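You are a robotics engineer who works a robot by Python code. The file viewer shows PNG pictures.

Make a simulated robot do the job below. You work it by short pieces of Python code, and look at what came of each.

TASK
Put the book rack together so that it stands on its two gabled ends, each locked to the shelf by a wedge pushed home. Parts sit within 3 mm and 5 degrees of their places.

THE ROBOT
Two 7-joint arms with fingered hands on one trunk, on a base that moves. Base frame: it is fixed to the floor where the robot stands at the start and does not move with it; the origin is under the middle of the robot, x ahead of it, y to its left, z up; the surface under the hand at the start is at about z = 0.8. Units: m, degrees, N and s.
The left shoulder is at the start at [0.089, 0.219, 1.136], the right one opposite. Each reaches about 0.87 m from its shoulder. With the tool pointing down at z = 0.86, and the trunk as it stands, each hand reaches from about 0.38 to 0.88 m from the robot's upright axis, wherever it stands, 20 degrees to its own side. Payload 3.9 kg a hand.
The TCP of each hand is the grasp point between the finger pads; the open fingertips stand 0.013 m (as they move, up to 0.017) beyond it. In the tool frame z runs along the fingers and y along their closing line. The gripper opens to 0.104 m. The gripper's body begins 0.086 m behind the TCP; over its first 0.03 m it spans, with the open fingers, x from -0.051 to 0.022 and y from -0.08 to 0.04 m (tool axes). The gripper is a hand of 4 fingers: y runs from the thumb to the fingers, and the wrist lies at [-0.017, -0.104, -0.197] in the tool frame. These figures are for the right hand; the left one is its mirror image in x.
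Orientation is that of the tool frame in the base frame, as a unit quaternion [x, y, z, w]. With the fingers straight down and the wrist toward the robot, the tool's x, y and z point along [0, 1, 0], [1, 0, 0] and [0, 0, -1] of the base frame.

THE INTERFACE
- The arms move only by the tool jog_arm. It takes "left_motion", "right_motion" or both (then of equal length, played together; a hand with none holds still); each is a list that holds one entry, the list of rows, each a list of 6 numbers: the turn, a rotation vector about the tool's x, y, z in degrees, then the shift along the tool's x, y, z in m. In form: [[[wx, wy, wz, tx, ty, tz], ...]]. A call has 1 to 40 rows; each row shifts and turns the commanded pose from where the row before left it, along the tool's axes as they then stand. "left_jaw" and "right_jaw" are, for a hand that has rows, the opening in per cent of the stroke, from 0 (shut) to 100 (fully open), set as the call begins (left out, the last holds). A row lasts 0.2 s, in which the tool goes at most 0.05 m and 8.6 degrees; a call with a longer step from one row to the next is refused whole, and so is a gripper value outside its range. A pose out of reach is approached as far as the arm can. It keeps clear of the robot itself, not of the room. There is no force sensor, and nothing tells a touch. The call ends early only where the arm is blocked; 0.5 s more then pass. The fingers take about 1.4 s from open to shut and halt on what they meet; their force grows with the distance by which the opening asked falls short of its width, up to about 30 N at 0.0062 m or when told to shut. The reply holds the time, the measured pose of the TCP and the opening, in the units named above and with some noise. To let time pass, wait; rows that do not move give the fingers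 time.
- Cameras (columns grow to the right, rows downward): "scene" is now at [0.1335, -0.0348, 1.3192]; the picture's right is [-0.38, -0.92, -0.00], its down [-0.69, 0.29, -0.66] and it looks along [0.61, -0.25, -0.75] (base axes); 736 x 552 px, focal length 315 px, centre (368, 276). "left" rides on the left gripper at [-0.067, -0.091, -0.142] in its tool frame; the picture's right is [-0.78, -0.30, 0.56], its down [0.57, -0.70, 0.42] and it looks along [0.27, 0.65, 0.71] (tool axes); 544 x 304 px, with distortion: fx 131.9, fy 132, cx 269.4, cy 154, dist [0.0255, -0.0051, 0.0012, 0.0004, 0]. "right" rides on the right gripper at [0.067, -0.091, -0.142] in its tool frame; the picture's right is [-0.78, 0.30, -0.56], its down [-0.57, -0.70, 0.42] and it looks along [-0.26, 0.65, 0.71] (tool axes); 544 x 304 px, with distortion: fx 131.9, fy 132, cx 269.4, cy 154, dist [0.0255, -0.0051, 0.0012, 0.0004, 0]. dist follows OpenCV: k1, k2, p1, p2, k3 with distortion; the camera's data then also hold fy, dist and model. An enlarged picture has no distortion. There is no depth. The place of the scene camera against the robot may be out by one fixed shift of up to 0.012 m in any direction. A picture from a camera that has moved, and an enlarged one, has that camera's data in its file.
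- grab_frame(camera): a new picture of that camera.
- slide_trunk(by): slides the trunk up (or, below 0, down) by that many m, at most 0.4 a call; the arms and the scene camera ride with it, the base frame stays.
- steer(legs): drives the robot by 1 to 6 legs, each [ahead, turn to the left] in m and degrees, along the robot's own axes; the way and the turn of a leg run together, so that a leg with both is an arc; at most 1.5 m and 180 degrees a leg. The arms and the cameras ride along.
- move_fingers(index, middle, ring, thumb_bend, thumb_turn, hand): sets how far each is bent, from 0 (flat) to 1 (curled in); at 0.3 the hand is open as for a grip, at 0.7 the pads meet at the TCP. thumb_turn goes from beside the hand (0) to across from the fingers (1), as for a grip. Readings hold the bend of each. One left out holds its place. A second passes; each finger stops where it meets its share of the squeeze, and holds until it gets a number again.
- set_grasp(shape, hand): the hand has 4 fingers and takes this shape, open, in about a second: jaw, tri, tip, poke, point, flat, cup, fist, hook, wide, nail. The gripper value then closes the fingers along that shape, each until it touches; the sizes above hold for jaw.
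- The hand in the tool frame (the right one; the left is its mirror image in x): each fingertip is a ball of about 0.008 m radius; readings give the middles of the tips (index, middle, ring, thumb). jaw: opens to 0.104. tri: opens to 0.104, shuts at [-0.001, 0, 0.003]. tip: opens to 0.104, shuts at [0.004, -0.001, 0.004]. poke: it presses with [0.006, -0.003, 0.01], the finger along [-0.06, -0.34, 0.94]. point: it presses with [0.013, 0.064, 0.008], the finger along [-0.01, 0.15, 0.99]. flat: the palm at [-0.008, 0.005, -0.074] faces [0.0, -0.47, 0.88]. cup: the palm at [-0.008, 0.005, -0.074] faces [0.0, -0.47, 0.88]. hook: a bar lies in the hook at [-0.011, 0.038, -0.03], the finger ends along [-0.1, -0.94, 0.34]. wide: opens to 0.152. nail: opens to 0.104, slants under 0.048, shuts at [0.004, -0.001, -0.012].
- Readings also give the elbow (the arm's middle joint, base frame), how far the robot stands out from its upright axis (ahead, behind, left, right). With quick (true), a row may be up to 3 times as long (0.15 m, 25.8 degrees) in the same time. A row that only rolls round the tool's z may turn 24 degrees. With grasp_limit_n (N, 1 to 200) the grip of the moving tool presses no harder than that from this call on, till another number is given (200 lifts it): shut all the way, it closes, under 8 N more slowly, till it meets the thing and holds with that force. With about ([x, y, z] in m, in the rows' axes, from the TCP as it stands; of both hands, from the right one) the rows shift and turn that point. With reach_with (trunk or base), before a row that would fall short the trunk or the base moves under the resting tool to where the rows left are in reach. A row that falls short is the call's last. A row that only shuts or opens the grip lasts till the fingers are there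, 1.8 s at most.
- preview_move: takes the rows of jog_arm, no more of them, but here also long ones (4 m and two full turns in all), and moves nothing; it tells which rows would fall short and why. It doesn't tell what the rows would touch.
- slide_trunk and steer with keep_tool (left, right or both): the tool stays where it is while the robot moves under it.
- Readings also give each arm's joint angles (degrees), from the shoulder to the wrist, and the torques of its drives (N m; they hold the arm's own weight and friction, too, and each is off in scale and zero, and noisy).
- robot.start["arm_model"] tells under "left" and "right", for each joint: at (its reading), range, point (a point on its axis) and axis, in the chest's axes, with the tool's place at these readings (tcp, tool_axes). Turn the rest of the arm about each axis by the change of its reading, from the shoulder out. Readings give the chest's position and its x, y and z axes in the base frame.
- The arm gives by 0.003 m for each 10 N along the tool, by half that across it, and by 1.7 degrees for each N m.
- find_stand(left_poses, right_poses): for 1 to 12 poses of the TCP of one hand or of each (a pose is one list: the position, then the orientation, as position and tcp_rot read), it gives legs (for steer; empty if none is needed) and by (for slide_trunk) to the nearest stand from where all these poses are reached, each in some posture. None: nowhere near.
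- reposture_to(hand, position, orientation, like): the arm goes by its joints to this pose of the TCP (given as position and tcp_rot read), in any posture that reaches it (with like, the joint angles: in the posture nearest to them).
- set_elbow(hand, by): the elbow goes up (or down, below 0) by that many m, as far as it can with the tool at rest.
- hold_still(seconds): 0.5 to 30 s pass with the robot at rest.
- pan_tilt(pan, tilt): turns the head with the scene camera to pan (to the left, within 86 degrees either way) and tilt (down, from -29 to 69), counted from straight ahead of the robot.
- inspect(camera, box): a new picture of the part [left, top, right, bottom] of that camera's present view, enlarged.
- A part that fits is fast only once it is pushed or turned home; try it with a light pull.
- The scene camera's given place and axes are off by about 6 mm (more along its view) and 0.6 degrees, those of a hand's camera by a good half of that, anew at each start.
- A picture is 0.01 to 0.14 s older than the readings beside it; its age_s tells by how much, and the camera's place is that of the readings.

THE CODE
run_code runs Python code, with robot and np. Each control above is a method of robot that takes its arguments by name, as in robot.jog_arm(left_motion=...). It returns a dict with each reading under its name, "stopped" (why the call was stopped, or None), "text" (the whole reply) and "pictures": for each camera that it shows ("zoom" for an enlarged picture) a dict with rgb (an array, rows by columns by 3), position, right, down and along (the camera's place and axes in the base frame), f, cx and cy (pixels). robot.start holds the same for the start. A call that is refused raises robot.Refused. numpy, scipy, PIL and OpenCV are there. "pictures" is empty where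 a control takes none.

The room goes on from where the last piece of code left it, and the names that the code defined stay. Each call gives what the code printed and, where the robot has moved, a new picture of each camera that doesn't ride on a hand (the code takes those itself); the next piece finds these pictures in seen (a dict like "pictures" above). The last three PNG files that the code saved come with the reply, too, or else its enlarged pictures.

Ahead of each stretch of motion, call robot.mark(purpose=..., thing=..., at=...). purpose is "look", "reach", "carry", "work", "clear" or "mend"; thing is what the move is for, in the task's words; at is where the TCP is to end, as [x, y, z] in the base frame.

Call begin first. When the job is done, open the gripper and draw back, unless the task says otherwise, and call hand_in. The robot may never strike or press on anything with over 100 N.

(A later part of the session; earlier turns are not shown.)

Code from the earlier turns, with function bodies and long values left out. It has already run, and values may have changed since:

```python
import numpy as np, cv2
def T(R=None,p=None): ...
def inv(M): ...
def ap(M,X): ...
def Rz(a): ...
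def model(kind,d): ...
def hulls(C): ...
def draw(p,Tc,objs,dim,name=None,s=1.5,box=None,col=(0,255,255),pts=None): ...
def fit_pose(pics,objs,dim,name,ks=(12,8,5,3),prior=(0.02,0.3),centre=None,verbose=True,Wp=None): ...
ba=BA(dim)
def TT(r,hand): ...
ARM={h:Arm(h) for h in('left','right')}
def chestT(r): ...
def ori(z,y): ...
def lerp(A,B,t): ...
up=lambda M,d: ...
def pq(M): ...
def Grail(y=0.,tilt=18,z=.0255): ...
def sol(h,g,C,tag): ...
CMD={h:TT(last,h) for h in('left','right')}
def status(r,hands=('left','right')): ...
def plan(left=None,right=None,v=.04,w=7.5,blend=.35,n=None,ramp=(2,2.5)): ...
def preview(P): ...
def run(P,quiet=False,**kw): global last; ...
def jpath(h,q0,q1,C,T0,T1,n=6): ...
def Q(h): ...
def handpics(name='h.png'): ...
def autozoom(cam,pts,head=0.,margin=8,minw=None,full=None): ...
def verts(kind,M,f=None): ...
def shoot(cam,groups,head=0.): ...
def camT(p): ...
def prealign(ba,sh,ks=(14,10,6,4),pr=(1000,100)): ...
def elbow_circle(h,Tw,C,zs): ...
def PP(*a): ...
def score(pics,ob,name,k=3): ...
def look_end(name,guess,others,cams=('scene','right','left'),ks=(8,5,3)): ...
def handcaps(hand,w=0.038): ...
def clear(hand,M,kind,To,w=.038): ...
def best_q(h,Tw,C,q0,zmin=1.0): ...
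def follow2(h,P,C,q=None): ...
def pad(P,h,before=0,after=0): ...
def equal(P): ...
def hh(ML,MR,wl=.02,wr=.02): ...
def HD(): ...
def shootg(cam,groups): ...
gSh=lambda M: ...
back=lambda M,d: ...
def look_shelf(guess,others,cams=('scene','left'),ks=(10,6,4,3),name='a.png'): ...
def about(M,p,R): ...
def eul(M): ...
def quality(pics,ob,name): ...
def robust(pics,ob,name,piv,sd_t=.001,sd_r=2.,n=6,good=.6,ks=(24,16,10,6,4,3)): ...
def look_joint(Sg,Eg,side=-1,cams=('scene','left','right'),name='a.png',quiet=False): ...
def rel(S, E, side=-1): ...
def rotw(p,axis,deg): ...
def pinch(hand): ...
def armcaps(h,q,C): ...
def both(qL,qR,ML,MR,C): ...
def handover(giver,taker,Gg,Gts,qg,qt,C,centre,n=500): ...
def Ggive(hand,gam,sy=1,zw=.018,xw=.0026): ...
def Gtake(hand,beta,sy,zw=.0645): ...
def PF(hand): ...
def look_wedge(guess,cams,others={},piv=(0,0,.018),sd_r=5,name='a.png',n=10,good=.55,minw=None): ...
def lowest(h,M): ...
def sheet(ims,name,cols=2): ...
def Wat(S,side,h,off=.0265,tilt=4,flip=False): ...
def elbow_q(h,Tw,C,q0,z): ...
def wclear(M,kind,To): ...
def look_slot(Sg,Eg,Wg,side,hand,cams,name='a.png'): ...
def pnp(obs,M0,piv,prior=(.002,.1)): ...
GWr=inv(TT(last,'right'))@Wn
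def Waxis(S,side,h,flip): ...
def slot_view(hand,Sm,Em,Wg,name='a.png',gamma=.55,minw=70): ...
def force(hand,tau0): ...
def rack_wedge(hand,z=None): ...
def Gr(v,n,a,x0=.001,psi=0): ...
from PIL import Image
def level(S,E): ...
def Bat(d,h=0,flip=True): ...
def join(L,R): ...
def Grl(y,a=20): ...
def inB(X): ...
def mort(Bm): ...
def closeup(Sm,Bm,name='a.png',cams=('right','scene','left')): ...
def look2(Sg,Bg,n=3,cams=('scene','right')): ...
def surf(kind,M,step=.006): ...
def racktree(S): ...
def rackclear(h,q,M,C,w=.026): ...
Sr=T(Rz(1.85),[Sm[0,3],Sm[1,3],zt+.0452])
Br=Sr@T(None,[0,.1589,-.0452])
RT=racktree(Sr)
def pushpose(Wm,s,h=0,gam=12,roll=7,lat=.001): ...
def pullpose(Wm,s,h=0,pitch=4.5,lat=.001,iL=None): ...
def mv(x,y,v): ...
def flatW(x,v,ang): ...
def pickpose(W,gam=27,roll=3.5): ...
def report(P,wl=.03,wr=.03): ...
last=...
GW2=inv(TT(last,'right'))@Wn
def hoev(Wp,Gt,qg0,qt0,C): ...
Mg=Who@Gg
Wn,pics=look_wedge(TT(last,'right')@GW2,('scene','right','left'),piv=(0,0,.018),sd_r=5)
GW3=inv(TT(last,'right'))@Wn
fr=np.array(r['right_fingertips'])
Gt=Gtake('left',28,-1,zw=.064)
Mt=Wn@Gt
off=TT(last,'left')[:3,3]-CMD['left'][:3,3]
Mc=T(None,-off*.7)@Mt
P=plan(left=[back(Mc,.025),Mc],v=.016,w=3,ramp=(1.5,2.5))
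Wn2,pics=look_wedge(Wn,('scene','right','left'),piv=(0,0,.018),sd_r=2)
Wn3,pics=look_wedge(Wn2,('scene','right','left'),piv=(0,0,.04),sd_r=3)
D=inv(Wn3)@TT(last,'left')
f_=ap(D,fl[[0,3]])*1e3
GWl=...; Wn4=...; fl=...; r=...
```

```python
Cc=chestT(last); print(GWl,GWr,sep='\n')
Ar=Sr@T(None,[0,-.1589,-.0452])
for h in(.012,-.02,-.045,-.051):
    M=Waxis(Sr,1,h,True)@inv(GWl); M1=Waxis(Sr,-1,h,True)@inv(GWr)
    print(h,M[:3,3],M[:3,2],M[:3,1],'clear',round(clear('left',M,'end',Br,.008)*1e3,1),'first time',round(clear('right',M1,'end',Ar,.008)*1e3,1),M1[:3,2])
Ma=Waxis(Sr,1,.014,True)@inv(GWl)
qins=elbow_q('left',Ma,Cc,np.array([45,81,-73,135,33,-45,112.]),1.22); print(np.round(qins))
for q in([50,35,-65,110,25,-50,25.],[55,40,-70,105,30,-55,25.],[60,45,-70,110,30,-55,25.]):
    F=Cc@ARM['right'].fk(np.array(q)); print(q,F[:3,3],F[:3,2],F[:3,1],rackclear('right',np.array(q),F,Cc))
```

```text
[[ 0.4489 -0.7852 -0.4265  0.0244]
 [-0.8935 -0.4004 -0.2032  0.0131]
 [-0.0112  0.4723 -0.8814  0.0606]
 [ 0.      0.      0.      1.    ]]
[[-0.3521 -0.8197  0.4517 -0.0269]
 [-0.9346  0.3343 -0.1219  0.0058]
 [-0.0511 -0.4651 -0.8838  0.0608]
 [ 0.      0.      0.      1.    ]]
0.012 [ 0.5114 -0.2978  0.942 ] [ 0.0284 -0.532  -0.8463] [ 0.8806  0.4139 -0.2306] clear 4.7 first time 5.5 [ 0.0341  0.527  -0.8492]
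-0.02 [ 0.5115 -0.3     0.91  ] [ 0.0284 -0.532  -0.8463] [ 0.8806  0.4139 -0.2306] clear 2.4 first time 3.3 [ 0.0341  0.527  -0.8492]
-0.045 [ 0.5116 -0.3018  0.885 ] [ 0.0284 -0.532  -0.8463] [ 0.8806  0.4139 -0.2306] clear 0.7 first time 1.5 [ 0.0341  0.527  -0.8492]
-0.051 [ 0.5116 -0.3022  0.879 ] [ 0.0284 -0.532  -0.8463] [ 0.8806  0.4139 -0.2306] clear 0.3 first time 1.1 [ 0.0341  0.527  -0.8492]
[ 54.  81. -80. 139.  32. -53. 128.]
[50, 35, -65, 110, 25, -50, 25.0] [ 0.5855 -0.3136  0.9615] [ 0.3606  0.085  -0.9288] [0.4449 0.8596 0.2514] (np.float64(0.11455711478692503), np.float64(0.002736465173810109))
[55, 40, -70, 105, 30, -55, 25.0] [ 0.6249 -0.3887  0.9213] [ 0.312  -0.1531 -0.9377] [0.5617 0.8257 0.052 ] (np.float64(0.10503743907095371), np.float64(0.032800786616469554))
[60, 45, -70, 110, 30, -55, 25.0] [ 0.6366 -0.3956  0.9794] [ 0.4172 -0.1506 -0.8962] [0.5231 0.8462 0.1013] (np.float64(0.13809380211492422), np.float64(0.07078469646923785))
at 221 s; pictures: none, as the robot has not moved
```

```python
M=Waxis(Sr,1,-.051,True)@inv(GWl); H,RH_=handcaps('left',.008); X=ap(inv(Br)@M,H)
dist=np.array([min(((x@eq[:,:3].T+eq[:,3]).max()) for eq in hulls(model('end',ba.dim)[2])) for x in X])-RH_
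for i in np.argsort(dist)[:6]: print(H[i],RH_[i],X[i],round(dist[i]*1e3,1))
Rrest=T(ori([.6,0,-.8],np.array([.4,.87,.3])-np.array([.6,0,-.8])*(np.array([.4,.87,.3])@[.6,0,-.8])),[.58,-.62,1.07])
qr=elbow_q('right',Rrest,Cc,np.array([55,50,-65,115,25,-50,25.]),1.18); print(np.round(qr))
r1=back(CMD['right'],.04); qa,_=ARM['right'].ik(inv(Cc)@r1,Q('right'))
midR=[up(m,d) for m,d in zip(jpath('right',qa,qr,Cc,r1,Rrest,4),(.015,.02,.015,0))]
Rr=plan(right=[r1]+midR,v=.042,w=7.5)['right']
l1=T(None,Wn4[:3,2]*.012)@CMD['left']
Mb=T(None,[0,.02,.05])@Ma
qb=elbow_q('left',Mb,Cc,qins,1.25)
midL=jpath('left',Q('left'),qb,Cc,CMD['left'],Mb,5)
Lr=plan(left=midL+[T(None,[0,.003,.004])@Ma],v=.03,w=7.5,ramp=(2.5,3))['left']
print(len(Rr),len(Lr))
P=join([CMD['left']]*4+Lr,Rr); report(P,.008,.036)
print('wedge-right',[round(clear('right',m,'wedge',l@GWl,.036)*1e3) for l,m in zip(P['left'],P['right'])])
print('wedge-rack',[round(RT.query(verts('wedge',l@GWl))[0].min()*1e3) for l in P['left']])
pv=preview(P)
```

```text
[-0.    -0.012  0.003] 0.008 [-0.0121  0.017   0.078 ] 0.3
[-0.008  0.012  0.004] 0.008 [0.013  0.0197 0.0754] 2.9
[-0.0006 -0.015  -0.0066] 0.0085 [-0.0146  0.0205  0.0871] 3.3
[-0.0012 -0.018  -0.0162] 0.009000000000000001 [-0.0172  0.024   0.0962] 6.3
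[-0.0084  0.016  -0.0036] 0.0085 [0.0166 0.025  0.0811] 7.7
[-0.0018 -0.021  -0.0258] 0.009500000000000001 [-0.0197  0.0275  0.1053] 9.3
[  6.  82. -13. 136.  55. -31.  -7.]
17 15
[ 0.49 -0.13  1.06] [ 0.54 -0.11  1.07] [197. 149.] [390. 212.] 64 18 [ 102    5 -105   99    4  -72   44] [ 87  85 -89  87 136 -85  48] 1.26 [0.24 0.05 1.31]
[ 0.46 -0.13  1.06] [ 0.54 -0.11  1.07] [213. 166.] [390. 212.] 78 39 [ 103    5 -104  104    6  -76   44] [ 87  85 -89  87 136 -85  48] 1.27 [0.24 0.05 1.31]
[ 0.49 -0.16  1.06] [ 0.54 -0.11  1.07] [201. 142.] [390. 212.] 61 21 [ 100   12 -103  107    7  -72   46] [ 87  85 -89  87 136 -85  48] 1.27 [0.24 0.05 1.31]
[ 0.52 -0.19  1.05] [ 0.54 -0.11  1.07] [188. 113.] [390. 212.] 59 27 [  98   19 -102  110    8  -68   47] [ 87  85 -89  87 136 -85  48] 1.27 [0.24 0.05 1.31]
[ 0.54 -0.22  1.05] [ 0.54 -0.11  1.07] [174.  87.] [385. 210.] 73 45 [  96   26 -102  112   10  -62   48] [ 88  85 -90  88 135 -84  49] 1.27 [0.24 0.05 1.31]
[ 0.57 -0.26  1.04] [ 0.53 -0.11  1.05] [164.  69.] [372. 206.] 100 81 [  95   33 -101  113   12  -57   49] [ 90  86 -93  91 132 -81  52] 1.27 [0.24 0.05 1.31]
[ 0.58 -0.29  1.04] [ 0.53 -0.11  1.03] [162.  67.] [350. 202.] 137 125 [  93   40 -101  115   13  -52   50] [ 92  85 -98  96 126 -77  57] 1.27 [0.24 0.05 1.32]
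[ 0.6  -0.33  1.03] [ 0.53 -0.11  1.  ] [168.  73.] [323. 198.] 156 155 [  91   47 -101  117   12  -47   51] [  93   85 -102  101  118  -72   64] 1.27 [0.24 0.05 1.32]
[ 0.61 -0.37  1.03] [ 0.54 -0.11  0.98] [183.  84.] [294. 184.] 166 165 [  88   54 -101  118   12  -42   52] [  94   86 -105  107  109  -67   73] 1.27 [0.24 0.05 1.32]
[ 0.62 -0.41  1.03] [ 0.54 -0.13  0.97] [187. 100.] [264. 166.] 174 174 [  86   60 -100  119   12  -37   53] [  94   86 -107  114   98  -62   82] 1.27 [0.24 0.05 1.32]
[ 0.63 -0.45  1.03] [ 0.54 -0.15  0.96] [172. 126.] [237. 146.] 186 186 [  85   67 -100  121   11  -32   53] [  93   87 -108  121   85  -57   93] 1.28 [0.23 0.05 1.32]
[ 0.62 -0.49  1.03] [ 0.54 -0.17  0.96] [160. 134.] [217. 126.] 202 202 [  83   75 -100  123    9  -27   54] [  92   88 -108  127   74  -53  103] 1.28 [0.23 0.05 1.32]
[ 0.62 -0.53  1.04] [ 0.54 -0.2   0.97] [155. 112.] [204.  99.] 224 224 [ 80  82 -99 124   7 -22  56] [  91   89 -108  132   64  -50  111] 1.28 [0.23 0.06 1.31]
[ 0.62 -0.57  1.04] [ 0.53 -0.23  0.97] [162.  91.] [200.  73.] 248 248 [ 78  89 -98 126   5 -16  56] [  90   90 -108  136   56  -48  118] 1.29 [0.22 0.06 1.31]
[ 0.6  -0.6   1.06] [ 0.52 -0.25  0.98] [180.  81.] [198.  50.] 262 262 [ 77  98 -98 129   2 -11  56] [  88   91 -108  140   48  -46  124] 1.3 [0.22 0.06 1.31]
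[ 0.58 -0.61  1.07] [ 0.51 -0.28  0.99] [195.  81.] [192.  26.] 264 264 [ 76 103 -98 130   0  -6  56] [  85   90 -107  142   39  -45  131] 1.31 [0.22 0.06 1.3 ]
[ 0.58 -0.62  1.07] [ 0.51 -0.29  0.97] [200.  82.] [171.  14.] 260 260 [ 76 105 -97 131  -2  -5  57] [  81   86 -106  141   33  -46  135] 1.31 [0.23 0.06 1.29]
[ 0.58 -0.62  1.07] [ 0.51 -0.29  0.95] [200.  82.] [158.   9.] 255 255 [ 76 105 -97 131  -2  -5  57] [  78   84 -106  139   30  -46  137] 1.31 [0.24 0.06 1.28]
[ 0.58 -0.62  1.07] [ 0.51 -0.29  0.95] [200.  82.] [154.   8.] 254 254 [ 76 105 -97 131  -2  -5  57] [  77   84 -105  139   29  -46  137] 1.31 [0.24 0.06 1.27]
wedge-right [7, 26, 0, 14, 42, 78, 119, 154, 181, 198, 210, 226, 246, 266, 276, 273, 270, 265, 263]
wedge-rack [189, 189, 189, 189, 189, 189, 188, 176, 165, 149, 126, 99, 75, 59, 52, 25, 14, 10, 8]
{'left': 19, 'right': 19} every row is in reach
left fingertips at the last pose, as now bent (base frame): [[0.521, -0.299, 0.946], [0.502, -0.258, 0.993], [0.49, -0.241, 0.99], [0.498, -0.3, 0.949]]
right fingertips at the last pose, as now bent (base frame): [[0.584, -0.595, 1.071], [0.556, -0.629, 1.113], [0.564, -0.641, 1.128], [0.569, -0.643, 1.062]]
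at 221 s; pictures: scene
```

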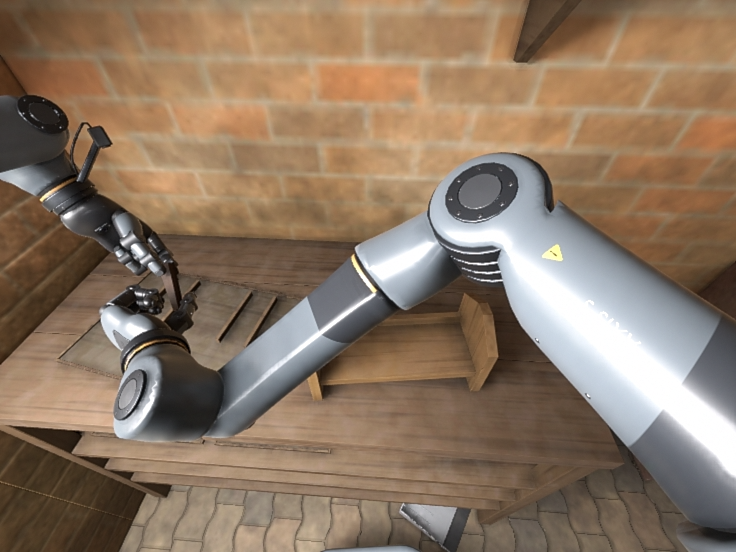

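```python
Rrest=T(ori([.707,0,-.707],np.array([.3,.9,.3])/np.linalg.norm([.3,.9,.3])),[.60,-.56,1.06])
r1=back(CMD['right'],.045)
def via(t,p): M=lerp(r1,Rrest,t); M[:3,3]=p; return M
Rr=plan(right=[r1,via(.2,[.47,-.235,1.065]),via(.6,[.54,-.41,1.06]),Rrest],v=.042,w=7.5)['right']
Mb=T(None,[0,.035,.025])@Ma
qb=elbow_q('left',Mb,Cc,qins,1.27)
midL=jpath('left',Q('left'),qb,Cc,CMD['left'],Mb,5)
Lr=plan(left=midL+[T(None,[0,.004,.003])@Ma],v=.03,w=7.5,ramp=(2.5,3))['left']
P=join([CMD['left']]*3+Lr,Rr); report(P,.008,.036)
wr=[round(clear('right',m,'wedge',l@GWl,.036)*1e3) for l,m in zip(P['left'],P['right'])]; print('wedge-right',wr)
print('wedge-rack',[round(RT.query(verts('wedge',l@GWl))[0].min()*1e3) for l in P['left']])
pv=preview(P)
```

```text
[ 0.49 -0.13  1.06] [ 0.54 -0.11  1.07] [197. 148.] [390. 212.] 63 18 [ 101    5 -105   99    4  -72   44] [ 87  85 -89  87 136 -85  48] 1.26 [0.24 0.05 1.31]
[ 0.46 -0.13  1.06] [ 0.54 -0.11  1.07] [215. 170.] [390. 212.] 74 45 [ 103    4 -104  103    5  -77   43] [ 87  85 -89  87 136 -85  48] 1.27 [0.24 0.05 1.31]
[ 0.46 -0.17  1.06] [ 0.54 -0.11  1.07] [214. 149.] [390. 212.] 81 51 [ 102   11 -105  111    3  -78   46] [ 87  85 -89  87 136 -85  48] 1.28 [0.24 0.05 1.31]
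[ 0.47 -0.2   1.06] [ 0.54 -0.11  1.07] [208. 118.] [386. 211.] 99 72 [ 100   18 -106  118    1  -78   47] [ 88  85 -90  88 135 -84  49] 1.28 [0.24 0.05 1.31]
[ 0.47 -0.24  1.06] [ 0.54 -0.1   1.05] [204.  93.] [376. 210.] 125 102 [  98   26 -107  124   -2  -77   49] [ 90  86 -93  91 131 -81  52] 1.28 [0.24 0.05 1.31]
[ 0.49 -0.28  1.06] [ 0.54 -0.1   1.03] [202.  77.] [357. 212.] 151 138 [  96   35 -108  128   -6  -73   50] [ 92  86 -98  95 125 -77  57] 1.28 [0.24 0.05 1.32]
[ 0.5  -0.32  1.06] [ 0.54 -0.09  1.  ] [205.  73.] [334. 212.] 183 177 [  94   43 -108  132   -9  -68   52] [  93   86 -102   99  117  -72   64] 1.28 [0.24 0.05 1.32]
[ 0.52 -0.35  1.06] [ 0.54 -0.09  0.98] [213.  73.] [308. 203.] 185 183 [  91   52 -109  134  -12  -62   53] [  94   86 -105  105  108  -67   72] 1.28 [0.24 0.05 1.32]
[ 0.53 -0.39  1.06] [ 0.55 -0.1   0.96] [221.  78.] [278. 189.] 185 183 [  90   61 -109  135  -15  -55   55] [  93   87 -107  111   96  -62   82] 1.28 [0.23 0.05 1.32]
[ 0.55 -0.42  1.06] [ 0.55 -0.11  0.95] [206.  97.] [247. 167.] 185 183 [  88   70 -109  136  -17  -47   58] [  92   88 -108  118   83  -57   93] 1.29 [0.23 0.05 1.31]
[ 0.56 -0.46  1.06] [ 0.55 -0.14  0.95] [186. 124.] [222. 141.] 190 188 [  87   78 -109  135  -19  -38   61] [  90   89 -109  125   70  -53  103] 1.29 [0.23 0.06 1.31]
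[ 0.57 -0.5   1.06] [ 0.54 -0.17  0.95] [172. 131.] [204. 118.] 205 204 [  85   84 -108  132  -22  -29   66] [  88   90 -109  130   60  -49  112] 1.3 [0.22 0.06 1.31]
[ 0.59 -0.53  1.06] [ 0.54 -0.2   0.95] [166. 110.] [195. 100.] 225 225 [  83   89 -105  129  -25  -20   72] [  86   91 -109  134   52  -47  118] 1.3 [0.22 0.06 1.3 ]
[ 0.6  -0.55  1.06] [ 0.53 -0.23  0.96] [164. 100.] [190.  74.] 235 235 [  81   92 -103  126  -29  -15   77] [  84   91 -108  137   45  -45  123] 1.3 [0.21 0.06 1.3 ]
[ 0.6  -0.56  1.06] [ 0.51 -0.25  0.97] [164.  98.] [187.  48.] 232 232 [  80   93 -102  125  -30  -13   79] [  82   91 -108  140   37  -43  129] 1.3 [0.21 0.07 1.3 ]
[ 0.6  -0.56  1.06] [ 0.51 -0.28  0.96] [164.  98.] [171.  25.] 215 215 [  80   93 -102  125  -30  -13   79] [  79   88 -107  140   32  -44  134] 1.3 [0.23 0.06 1.29]
[ 0.6  -0.56  1.06] [ 0.51 -0.29  0.95] [164.  98.] [158.  13.] 203 203 [  80   93 -102  125  -30  -13   79] [  78   85 -106  139   30  -46  136] 1.3 [0.24 0.06 1.28]
[ 0.6  -0.56  1.06] [ 0.51 -0.29  0.95] [164.  98.] [154.   9.] 199 199 [  80   93 -102  125  -30  -13   79] [  77   84 -105  139   29  -46  137] 1.3 [0.24 0.06 1.27]
wedge-right [7, 24, 22, 40, 78, 119, 151, 174, 187, 196, 209, 227, 248, 254, 241, 220, 208, 204]
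wedge-rack [189, 189, 189, 190, 193, 196, 189, 184, 176, 157, 127, 97, 70, 48, 40, 25, 13, 9]
{'left': 18, 'right': 18} every row is in reach
left fingertips at the last pose, as now bent (base frame): [[0.521, -0.298, 0.946], [0.501, -0.256, 0.992], [0.489, -0.24, 0.989], [0.498, -0.299, 0.948]]
right fingertips at the last pose, as now bent (base frame): [[0.603, -0.535, 1.06], [0.572, -0.568, 1.1], [0.577, -0.579, 1.117], [0.592, -0.584, 1.052]]
at 221 s; pictures: scene
```

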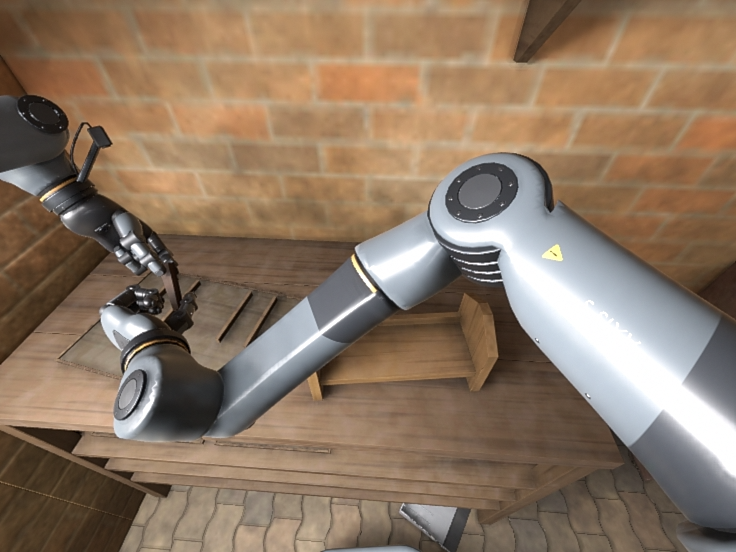

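```python
robot.mark(purpose='carry',thing='second wedge',at=[float(x) for x in Ma[:3,3]])
r=run(P)
print(r['left_fingertips'],r['left_gripper_width'])
Wg=TT(last,'left')@GWl
o=slot_view('left',Sr,Br,Wg)
handpics()
```

```text
t 225.4 stopped None base [0.0255, -0.4218, 1.1] chest z 1.2195
left [ 0.5092 -0.2939  0.9491] err mm [-2.2 -0.3  2.1] deg [ 0.23  0.19 -0.22] w 0.0038 q [77.1, 84.2, -104.6, 139.2, 30.2, -46.3, 136.1] tau [10.62, 4.16, 6.44, 0.9, -1.32, 0.14, 0.2]
right [ 0.5978 -0.5587  1.062 ] err mm [-2.2  1.3  2. ] deg [ 0.02 -0.05 -0.27] w 0.0369 q [81.7, 92.9, -102.9, 126.1, -27.3, -13.5, 76.6] tau [17.06, 5.0, 6.87, 0.34, 0.31, -0.44, 0.17]
[[-0.0069, 0.009, 0.0039], [0.0113, -0.0027, -0.0573], [0.0302, -0.005, -0.0641], [-0.0004, -0.0118, 0.003]] 0.0038
at 225 s; pictures: scene, a.png, h.png
```

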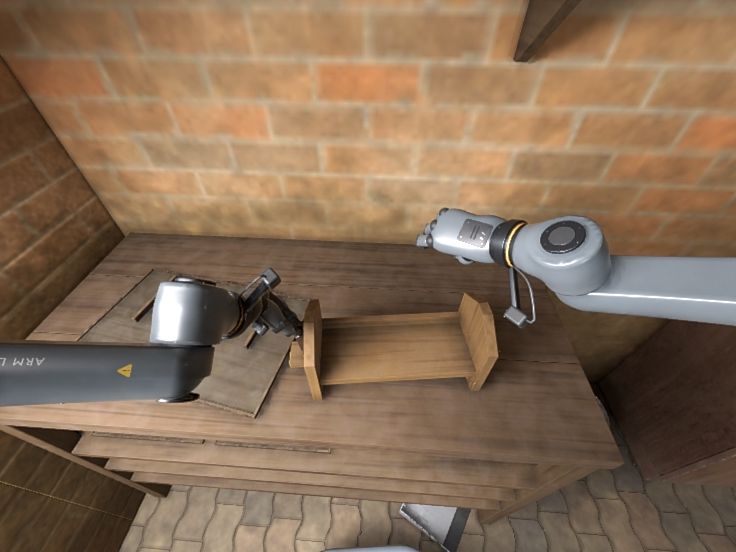

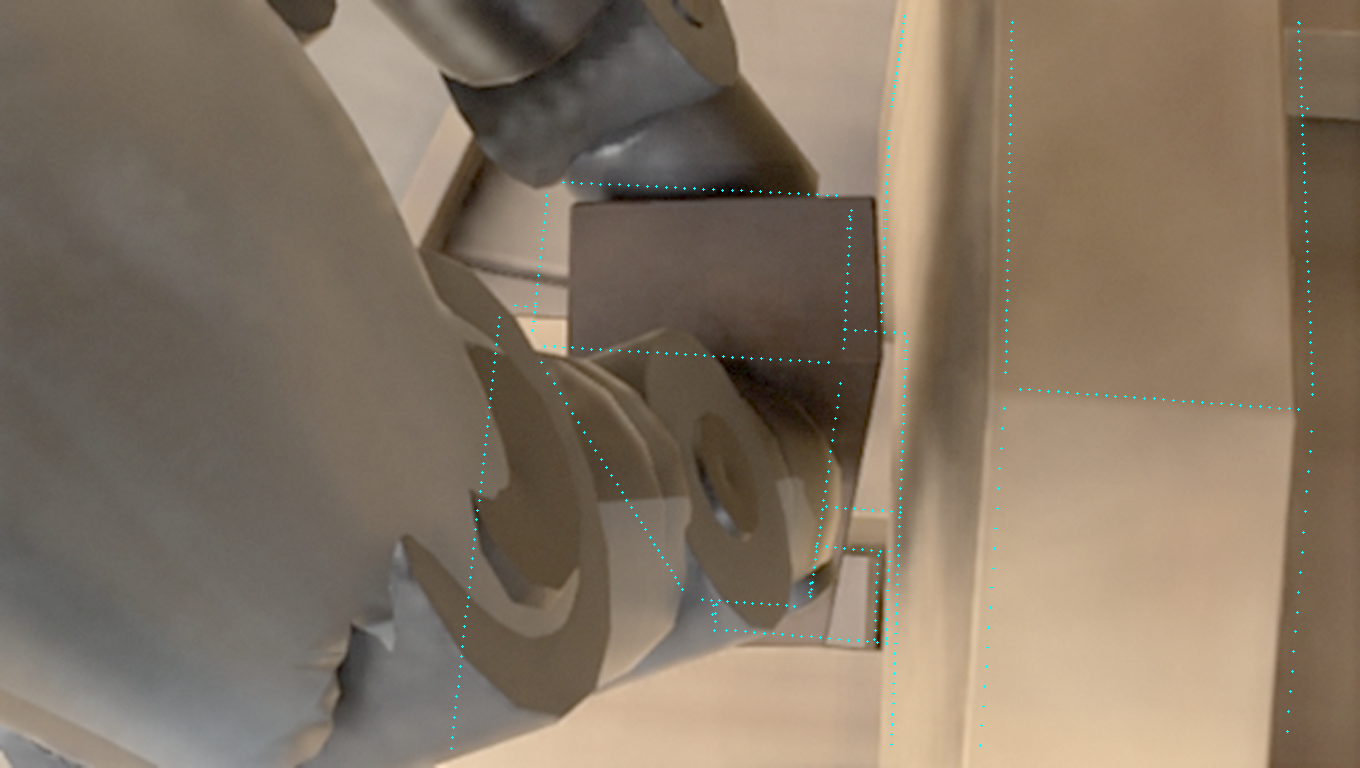

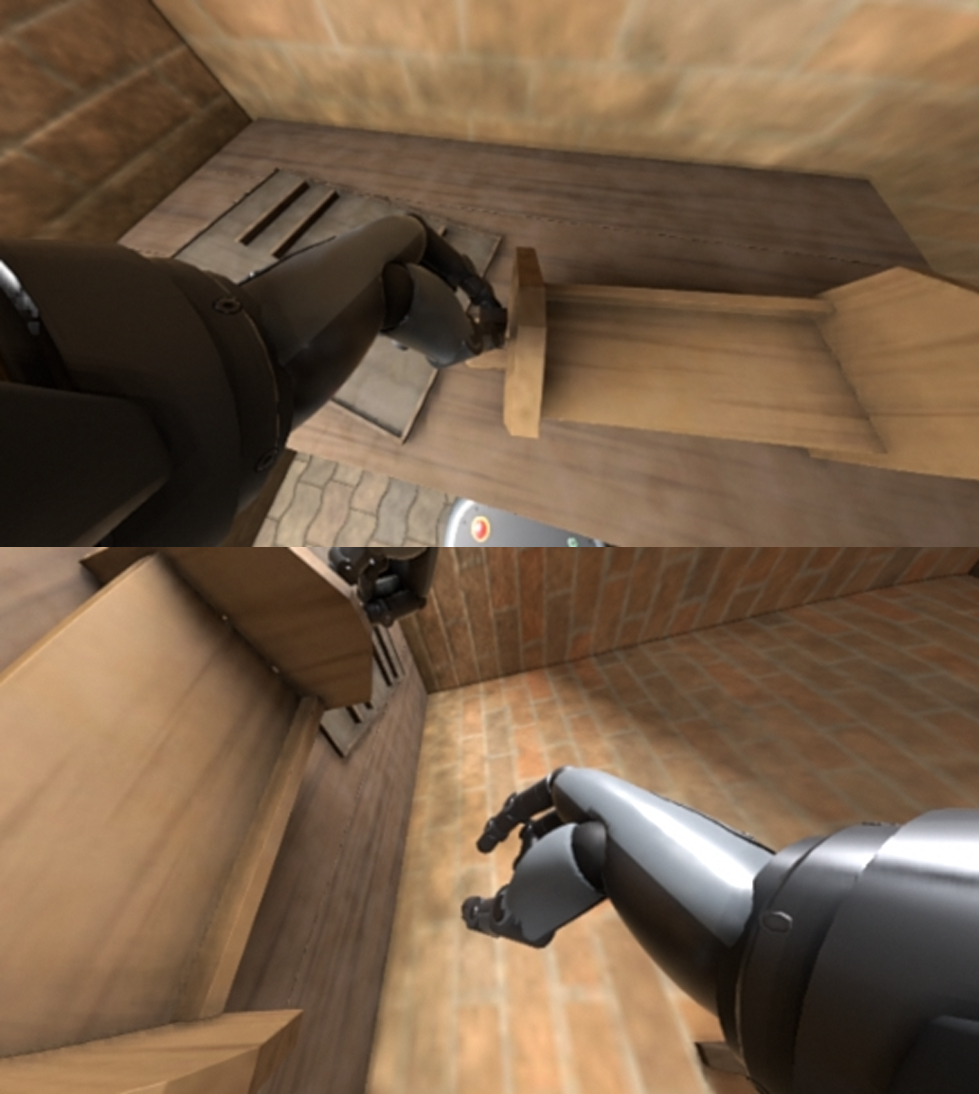

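```python
zl,Tcl=o
zs=autozoom('scene',np.r_[verts('wedge',Wg),ap(Sr,[[-.025,.212,0],[.025,.212,.017]])],HD(),margin=6); zs['rgb']=((zs['rgb']/255.)**.55*255).astype(np.uint8); Tcs=ba.camtrue('scene',zs,HD())
a=draw(zs,Tcs,{'S':('shelf',Sr),'E':('end',Br),'W':('wedge',Wg)},ba.dim,None,2)
Image.fromarray(a).save('a.png')
Image.fromarray(zs['rgb']).resize((1472,1104),Image.BICUBIC).save('b.png')
Image.fromarray(zl['rgb']).resize((zl['rgb'].shape[1]*3,zl['rgb'].shape[0]*3),Image.BICUBIC).save('c.png')
print(zl['rgb'].shape,zl['f'],zs['f'])
```

```text
(307, 544, 3) 1027.5 1887.4
at 225 s; pictures: a.png, b.png, c.png
```

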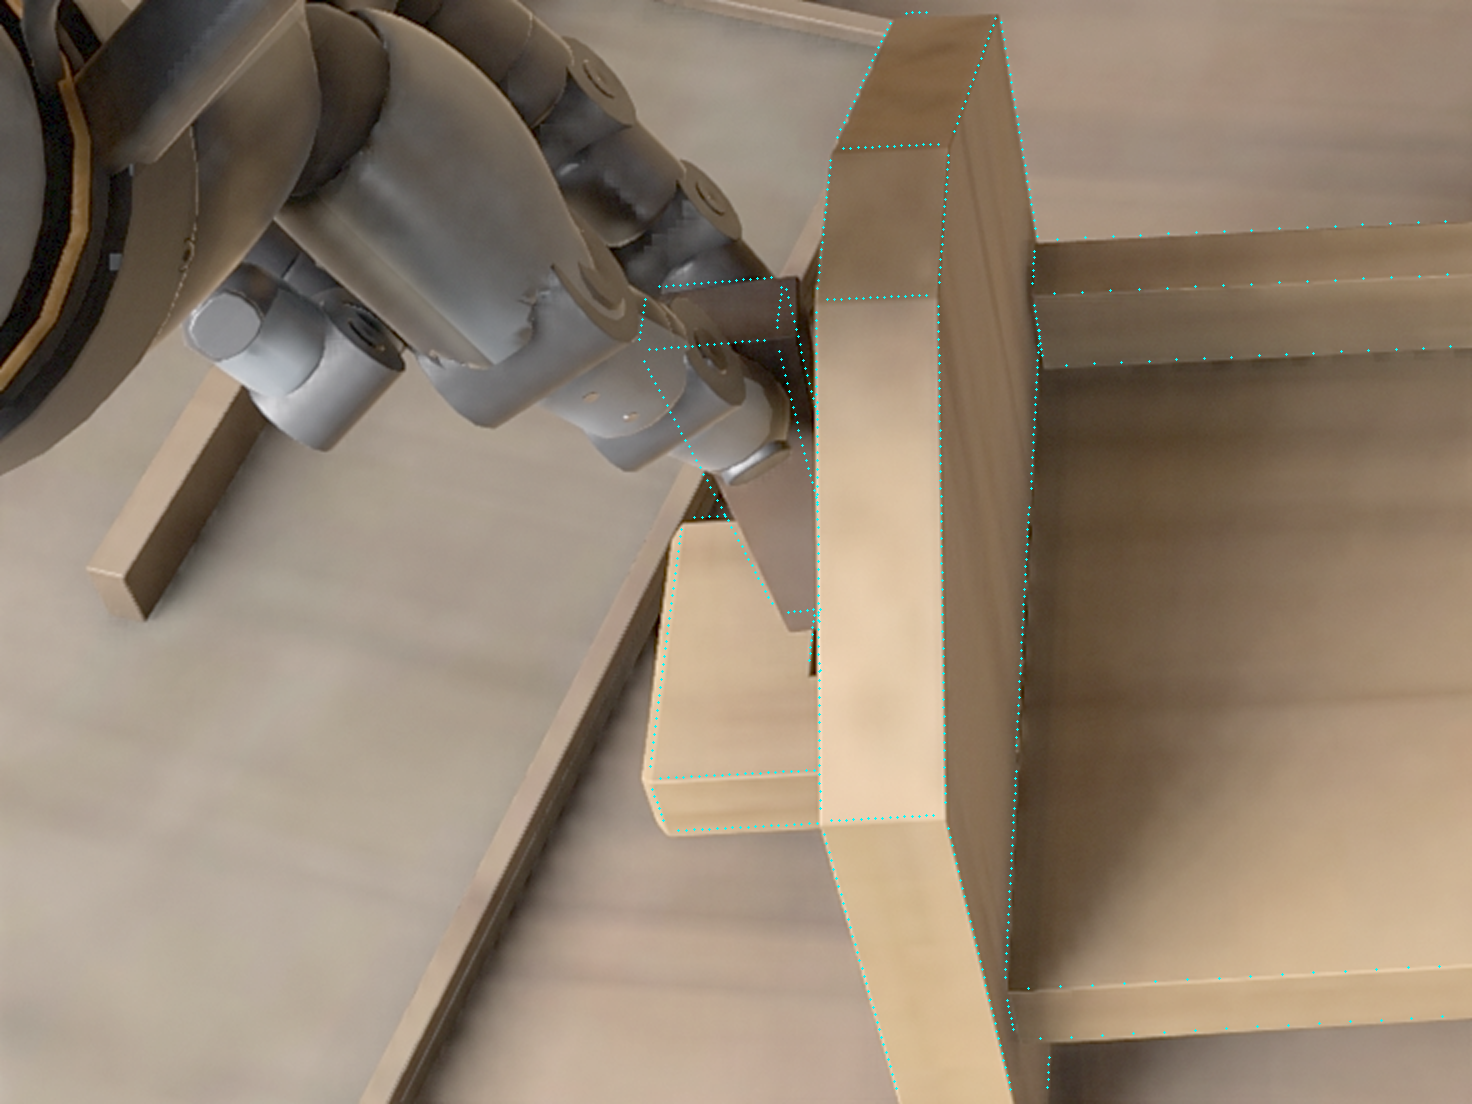

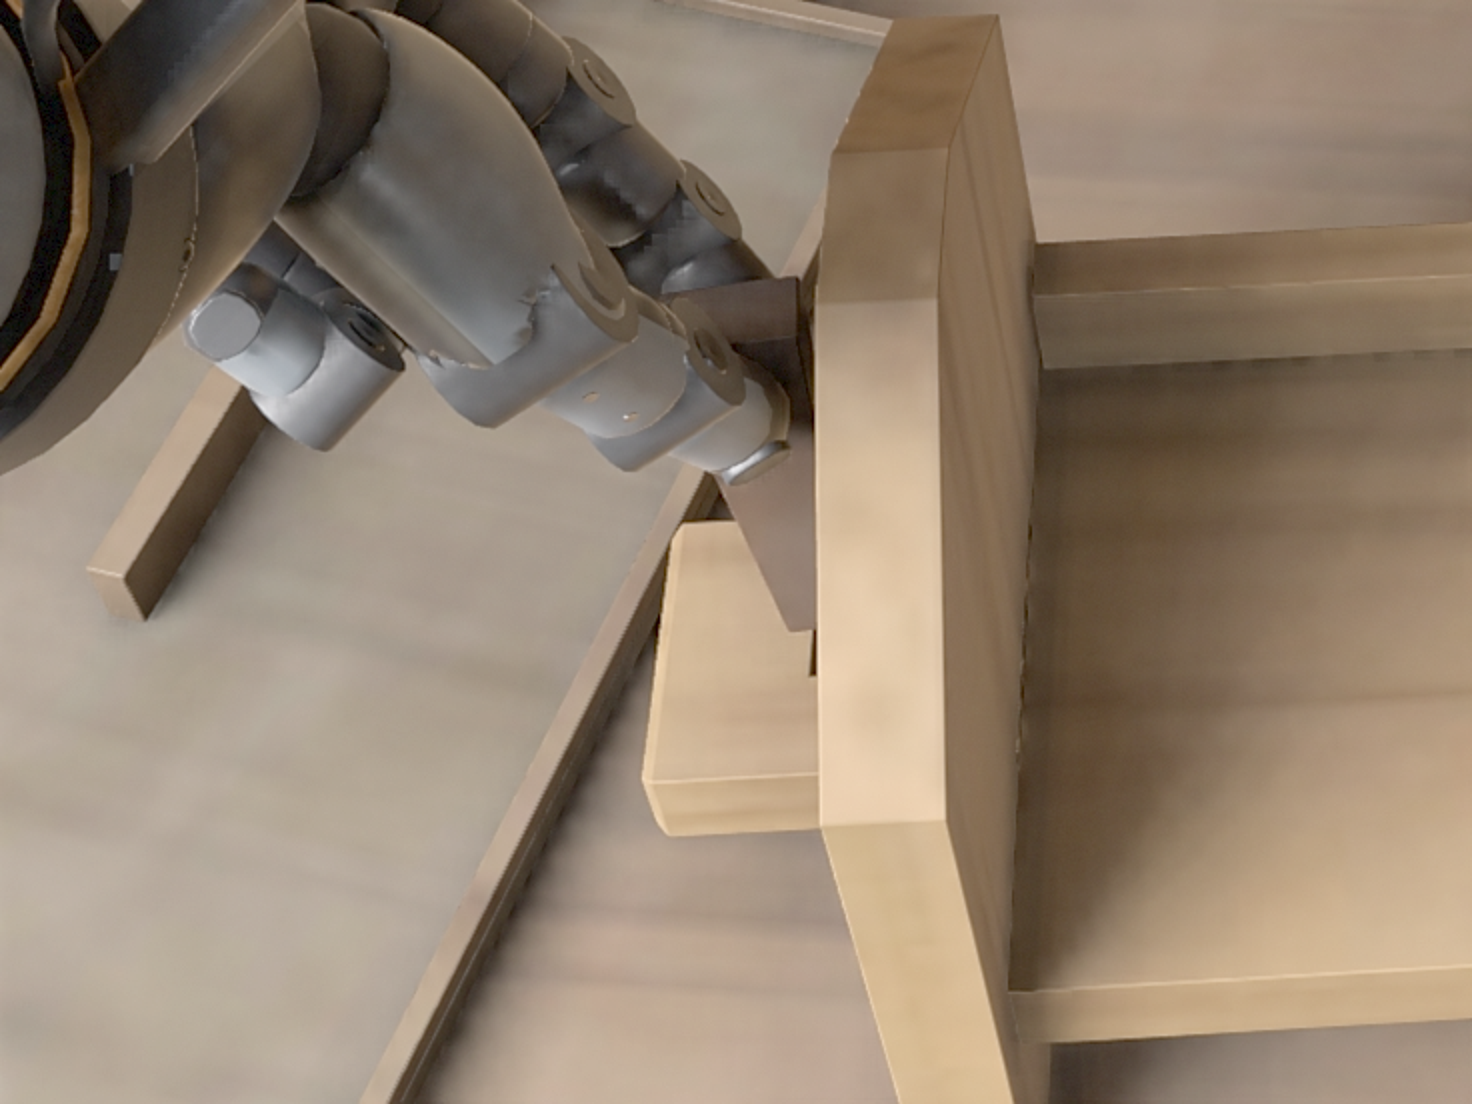

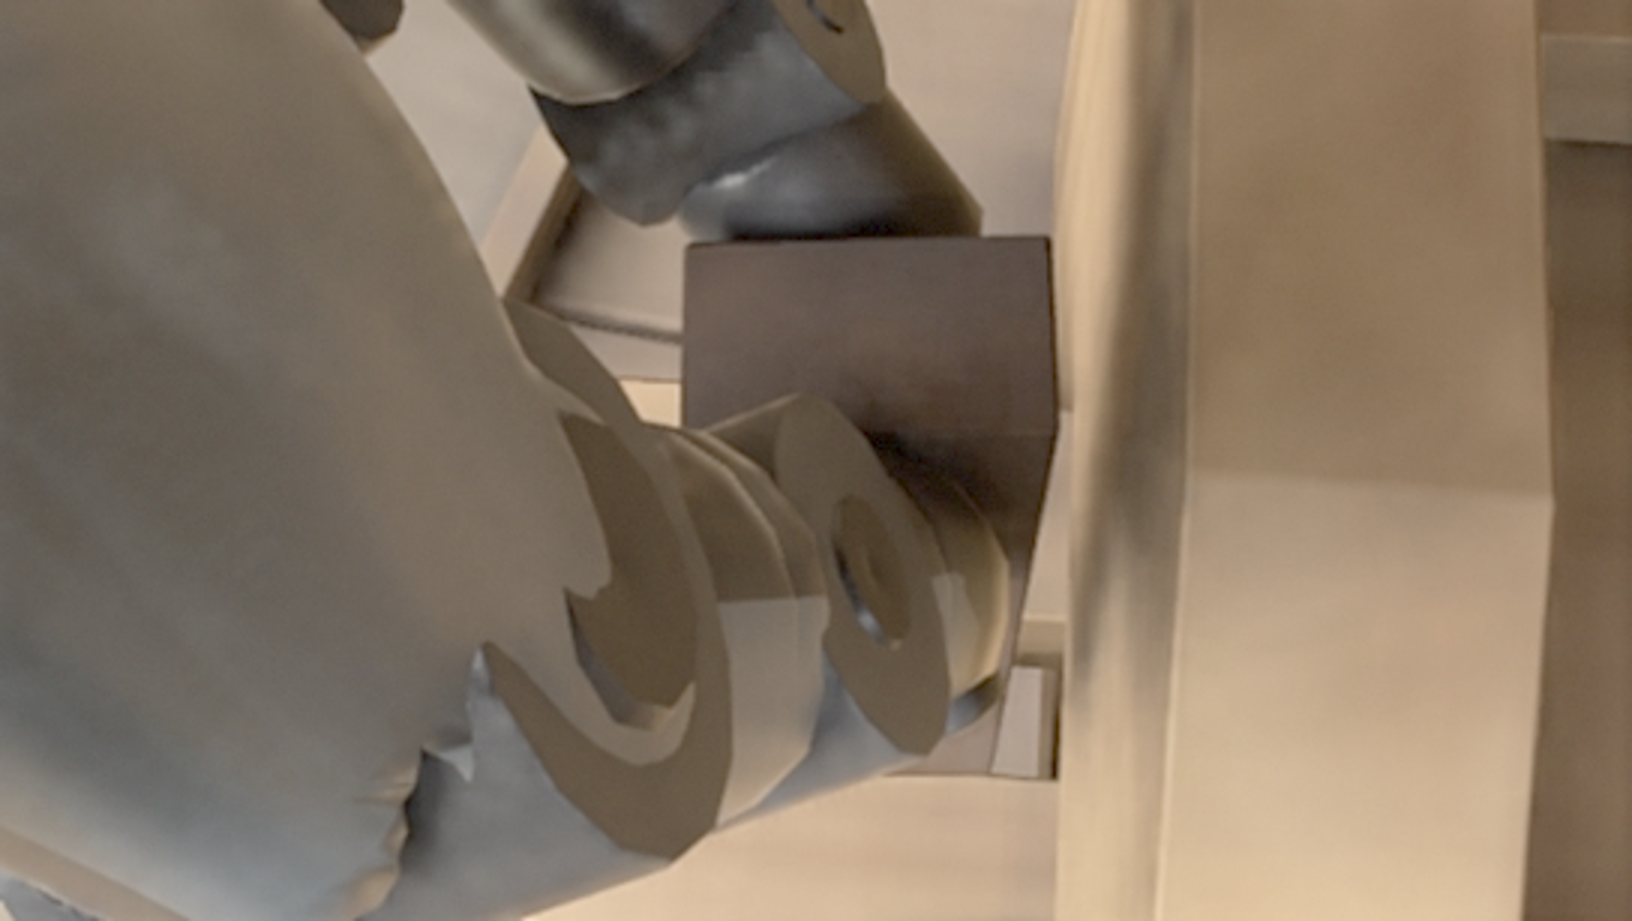

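```python
def tie(cam,extra=[]):
    pics=PP((cam,shootg(cam,[verts('end',Br),verts('shelf',Sr,lambda V:(V[:,1]>.1))]+extra)))
    ob={'S':('shelf',Sr),'E':('end',Br),'W':('wedge',Wg)}
    E=fit_pose(pics,ob,ba.dim,'E',ks=(10,6,4,3),prior=(.002,.01)); ob['E']=('end',E); ob['S']=('shelf',E@inv(Br)@Sr)
    return Br@inv(E),[draw(p,Tc,ob,ba.dim,None,1.2) for p,Tc in pics]
Kl,i1=tie('left'); Ks,i2=tie('scene')
Tl=Kl@Tcl; Ts=Ks@Tcs
print(Tl[:3,3]-Tcl[:3,3],eul(Kl),Ts[:3,3]-Tcs[:3,3],eul(Ks))
tw,wh,wp,Lw_=.00578,.01032,.00548,.0755
f3=lambda u,v:np.array([u,v])/3-1/3; f2=lambda u,v:np.array([u,v])/2-.25
obs=[(zl,Tl,[-tw,-wh,Lw_],f3(685,244),.7),(zl,Tl,[-tw,wh,Lw_],f3(1050,236),.7),(zl,Tl,[tw,wh,Lw_],f3(1059,432),.8),(zl,Tl,[tw,wp+.0001,.002],f3(992,773),1.2),
     (zs,Ts,[tw,-wp,.001],f2(788,631),1.),(zs,Ts,[-tw,wh,Lw_],f2(798,277),.8),(zs,Ts,[tw,wh,Lw_],f2(797,337),1.2)]
Wn=pnp(obs,Wg,[0,0,.064])
def inS(W): 
    D=inv(Sr@T(None,[0,.15,.0172]))@W; print('tip',np.round(D[:3,3]*1e3,2),'head',np.round(ap(D,[0,0,.0755])*1e3,2),'eul',eul(D@T(Rz(180))))
inS(Wg); inS(Wn); inS(Waxis(Sr,1,.014,True))
ob={'S':('shelf',Sr),'E':('end',Br),'W':('wedge',Wn)}
sheet([draw(zl,Tl,ob,ba.dim,None,1.7),draw(zs,Ts,ob,ba.dim,None,1.25)]+i1,'a.png')
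```

```text
E n 175 med 0.23 in 0.98 sd mm [0.4  0.1  0.57] deg [0.06 0.23 0.07] moved [-0.2  1.1 -0.9] [ 0.  0. -0.]
E n 285 med 0.24 in 0.98 sd mm [0.42 0.1  0.51] deg [0.03 0.11 0.04] moved [-1.  -0.1 -0.3] [-0.1  0.2  0. ]
[ 0.0002 -0.001   0.0009] [-0.02 -0.01  0.01] [-0.001  -0.0009 -0.0011] [ 0.13 -0.2  -0.05]
res [-0.7 -0.4  0.4 -0.1 -0.2  1.  -0.7 -1.3  1.   2.2  0.4 -1.   0.1 -0.6] x [0.92 2.96 1.34] [-0.91 -2.02  4.61]
tip [-2.35 31.95 19.33] head [-2.09 36.91 94.67] eul [-3.77  0.19 -0.21]
tip [-5.57 30.02 20.86] head [-2.61 33.88 96.2 ] eul [-2.85  2.36  4.33]
tip [-0.   27.88 14.3 ] head [-0.   33.15 89.62] eul [-4. -0. -0.]
at 225 s; pictures: a.png
```

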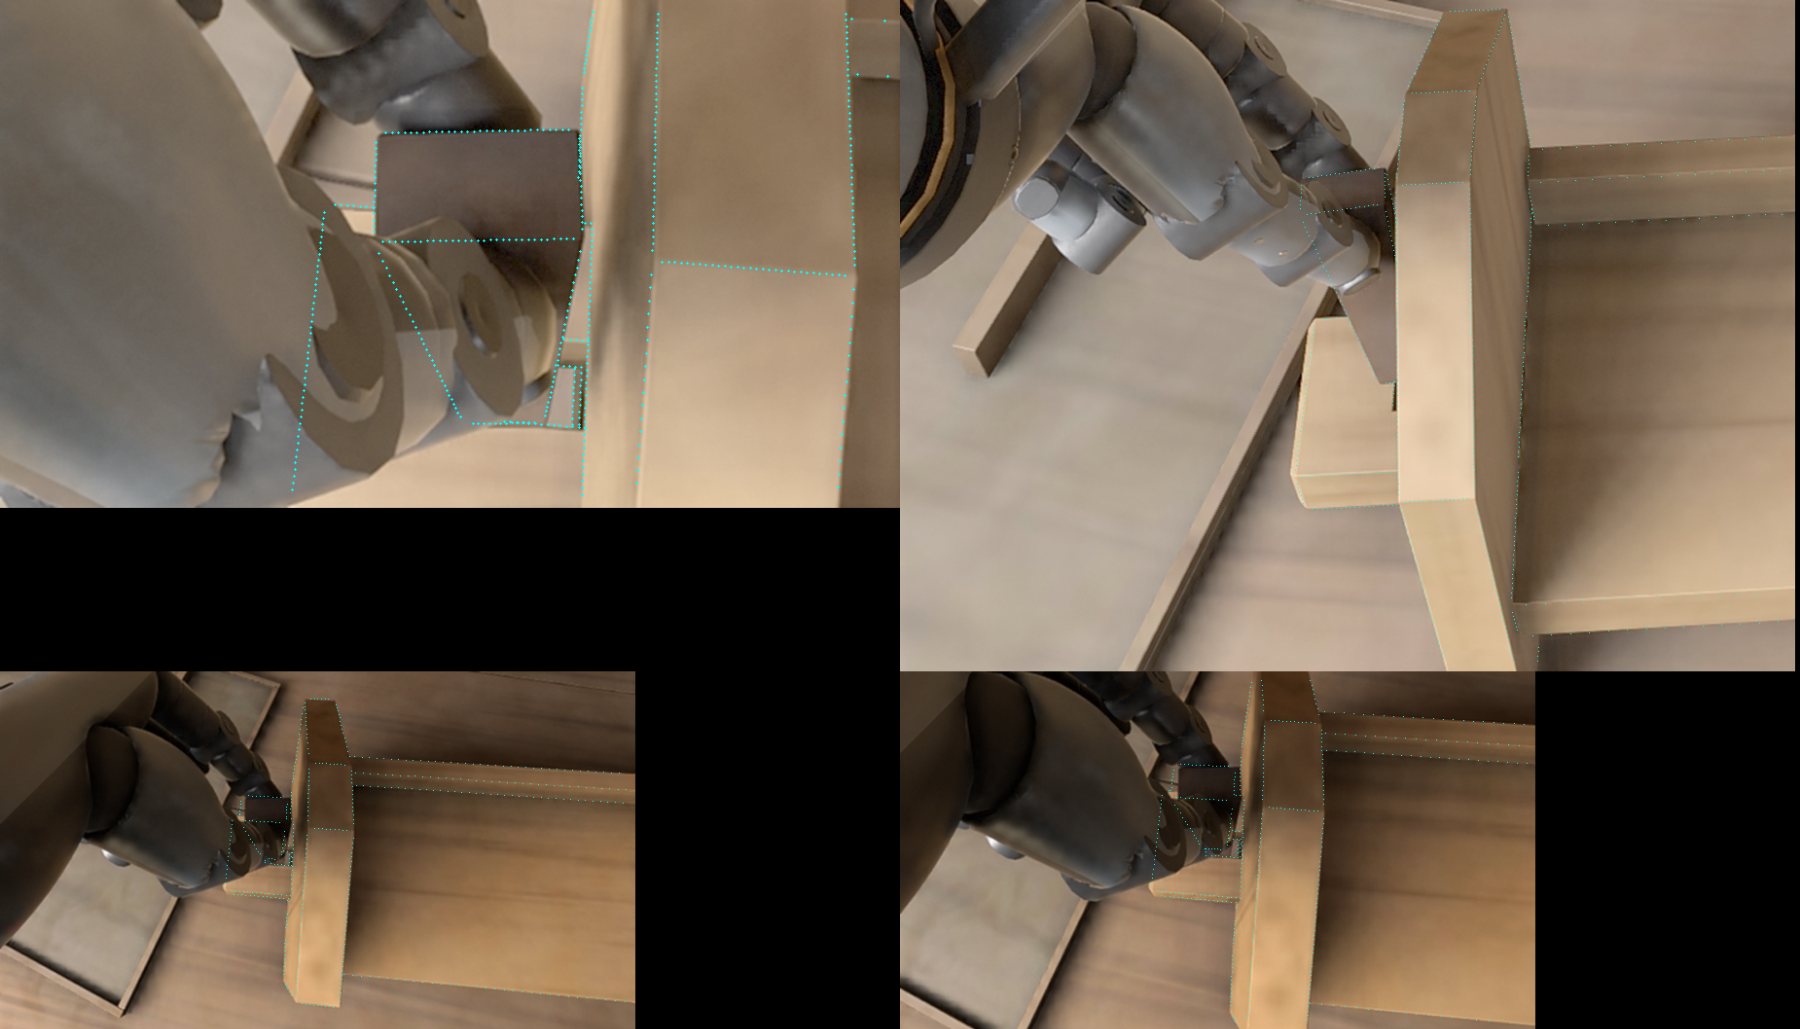

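```python
Wt=T(None,Sr[:3,:3]@[-.0002,0,0])@Waxis(Sr,1,.0035,True)
tg=Wt@inv(Wn)@CMD['left']; GWc=inv(CMD['left'])@Wn
m1=up(tg,.008)
P=plan(left=[m1,tg],v=.007,w=2,ramp=(1.5,2)); print(len(P['left']),tg[:3,3]-CMD['left'][:3,3])
GWm=inv(TT(last,'left'))@Wn
r=run(P)
def wlook(Wg,show=True):
    global zl,zs,Tl,Ts,Kl,Ks
    zl=autozoom('left',verts('wedge',Wg),HD(),minw=70); zl['rgb']=((zl['rgb']/255.)**.55*255).astype(np.uint8)
    zs=autozoom('scene',np.r_[verts('wedge',Wg),ap(Sr,[[-.025,.212,0],[.025,.212,.017]])],HD(),margin=6); zs['rgb']=((zs['rgb']/255.)**.55*255).astype(np.uint8)
    Kl,i1=tie('left'); Ks,i2=tie('scene')
    Tl=Kl@ba.camtrue('left',zl,HD()); Ts=Ks@ba.camtrue('scene',zs,HD())
    return Kl
Wg=TT(last,'left')@GWm
K0=Kl.copy(); wlook(Wg); Wg=Kl@TT(last,'left')@inv(K0@LOGT)@Wn if False else Kl@TT(last,'left')@GWm
GWk=GWm; inS(Wg)
ob={'S':('shelf',Sr),'E':('end',Br),'W':('wedge',Wg)}
Image.fromarray(draw(zl,Tl,ob,ba.dim,None,3)).save('a.png'); Image.fromarray(draw(zs,Ts,ob,ba.dim,None,2)).save('b.png')
Image.fromarray(zl['rgb']).resize((zl['rgb'].shape[1]*3,zl['rgb'].shape[0]*3),Image.BICUBIC).save('c.png')
```

```text
6 [ 0.0035 -0.0018 -0.0171]
t 226.8 stopped None base [0.0255, -0.4218, 1.1] chest z 1.2195
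left [ 0.5145 -0.2954  0.9311] err mm [-0.5 -0.   1.2] deg [ 0.1  -0.07 -0.03] w 0.0038 q [72.4, 83.3, -104.5, 135.8, 21.7, -40.7, 136.4] tau [10.17, 3.49, 6.92, 0.92, -1.28, 0.15, 0.3]
E n 170 med 0.25 in 0.98 sd mm [0.34 0.12 0.44] deg [0.06 0.21 0.08] moved [ 0.2  1.7 -1.9] [-0.  0.  0.]
E n 284 med 0.26 in 0.97 sd mm [0.43 0.1  0.52] deg [0.03 0.12 0.04] moved [-1.  -0.  -0.4] [-0.1  0.2  0. ]
tip [ 1.79 25.29  4.94] head [ 1.46 30.72 80.24] eul [-4.12 -0.25  0.13]
at 227 s; pictures: scene, a.png, b.png, c.png
```

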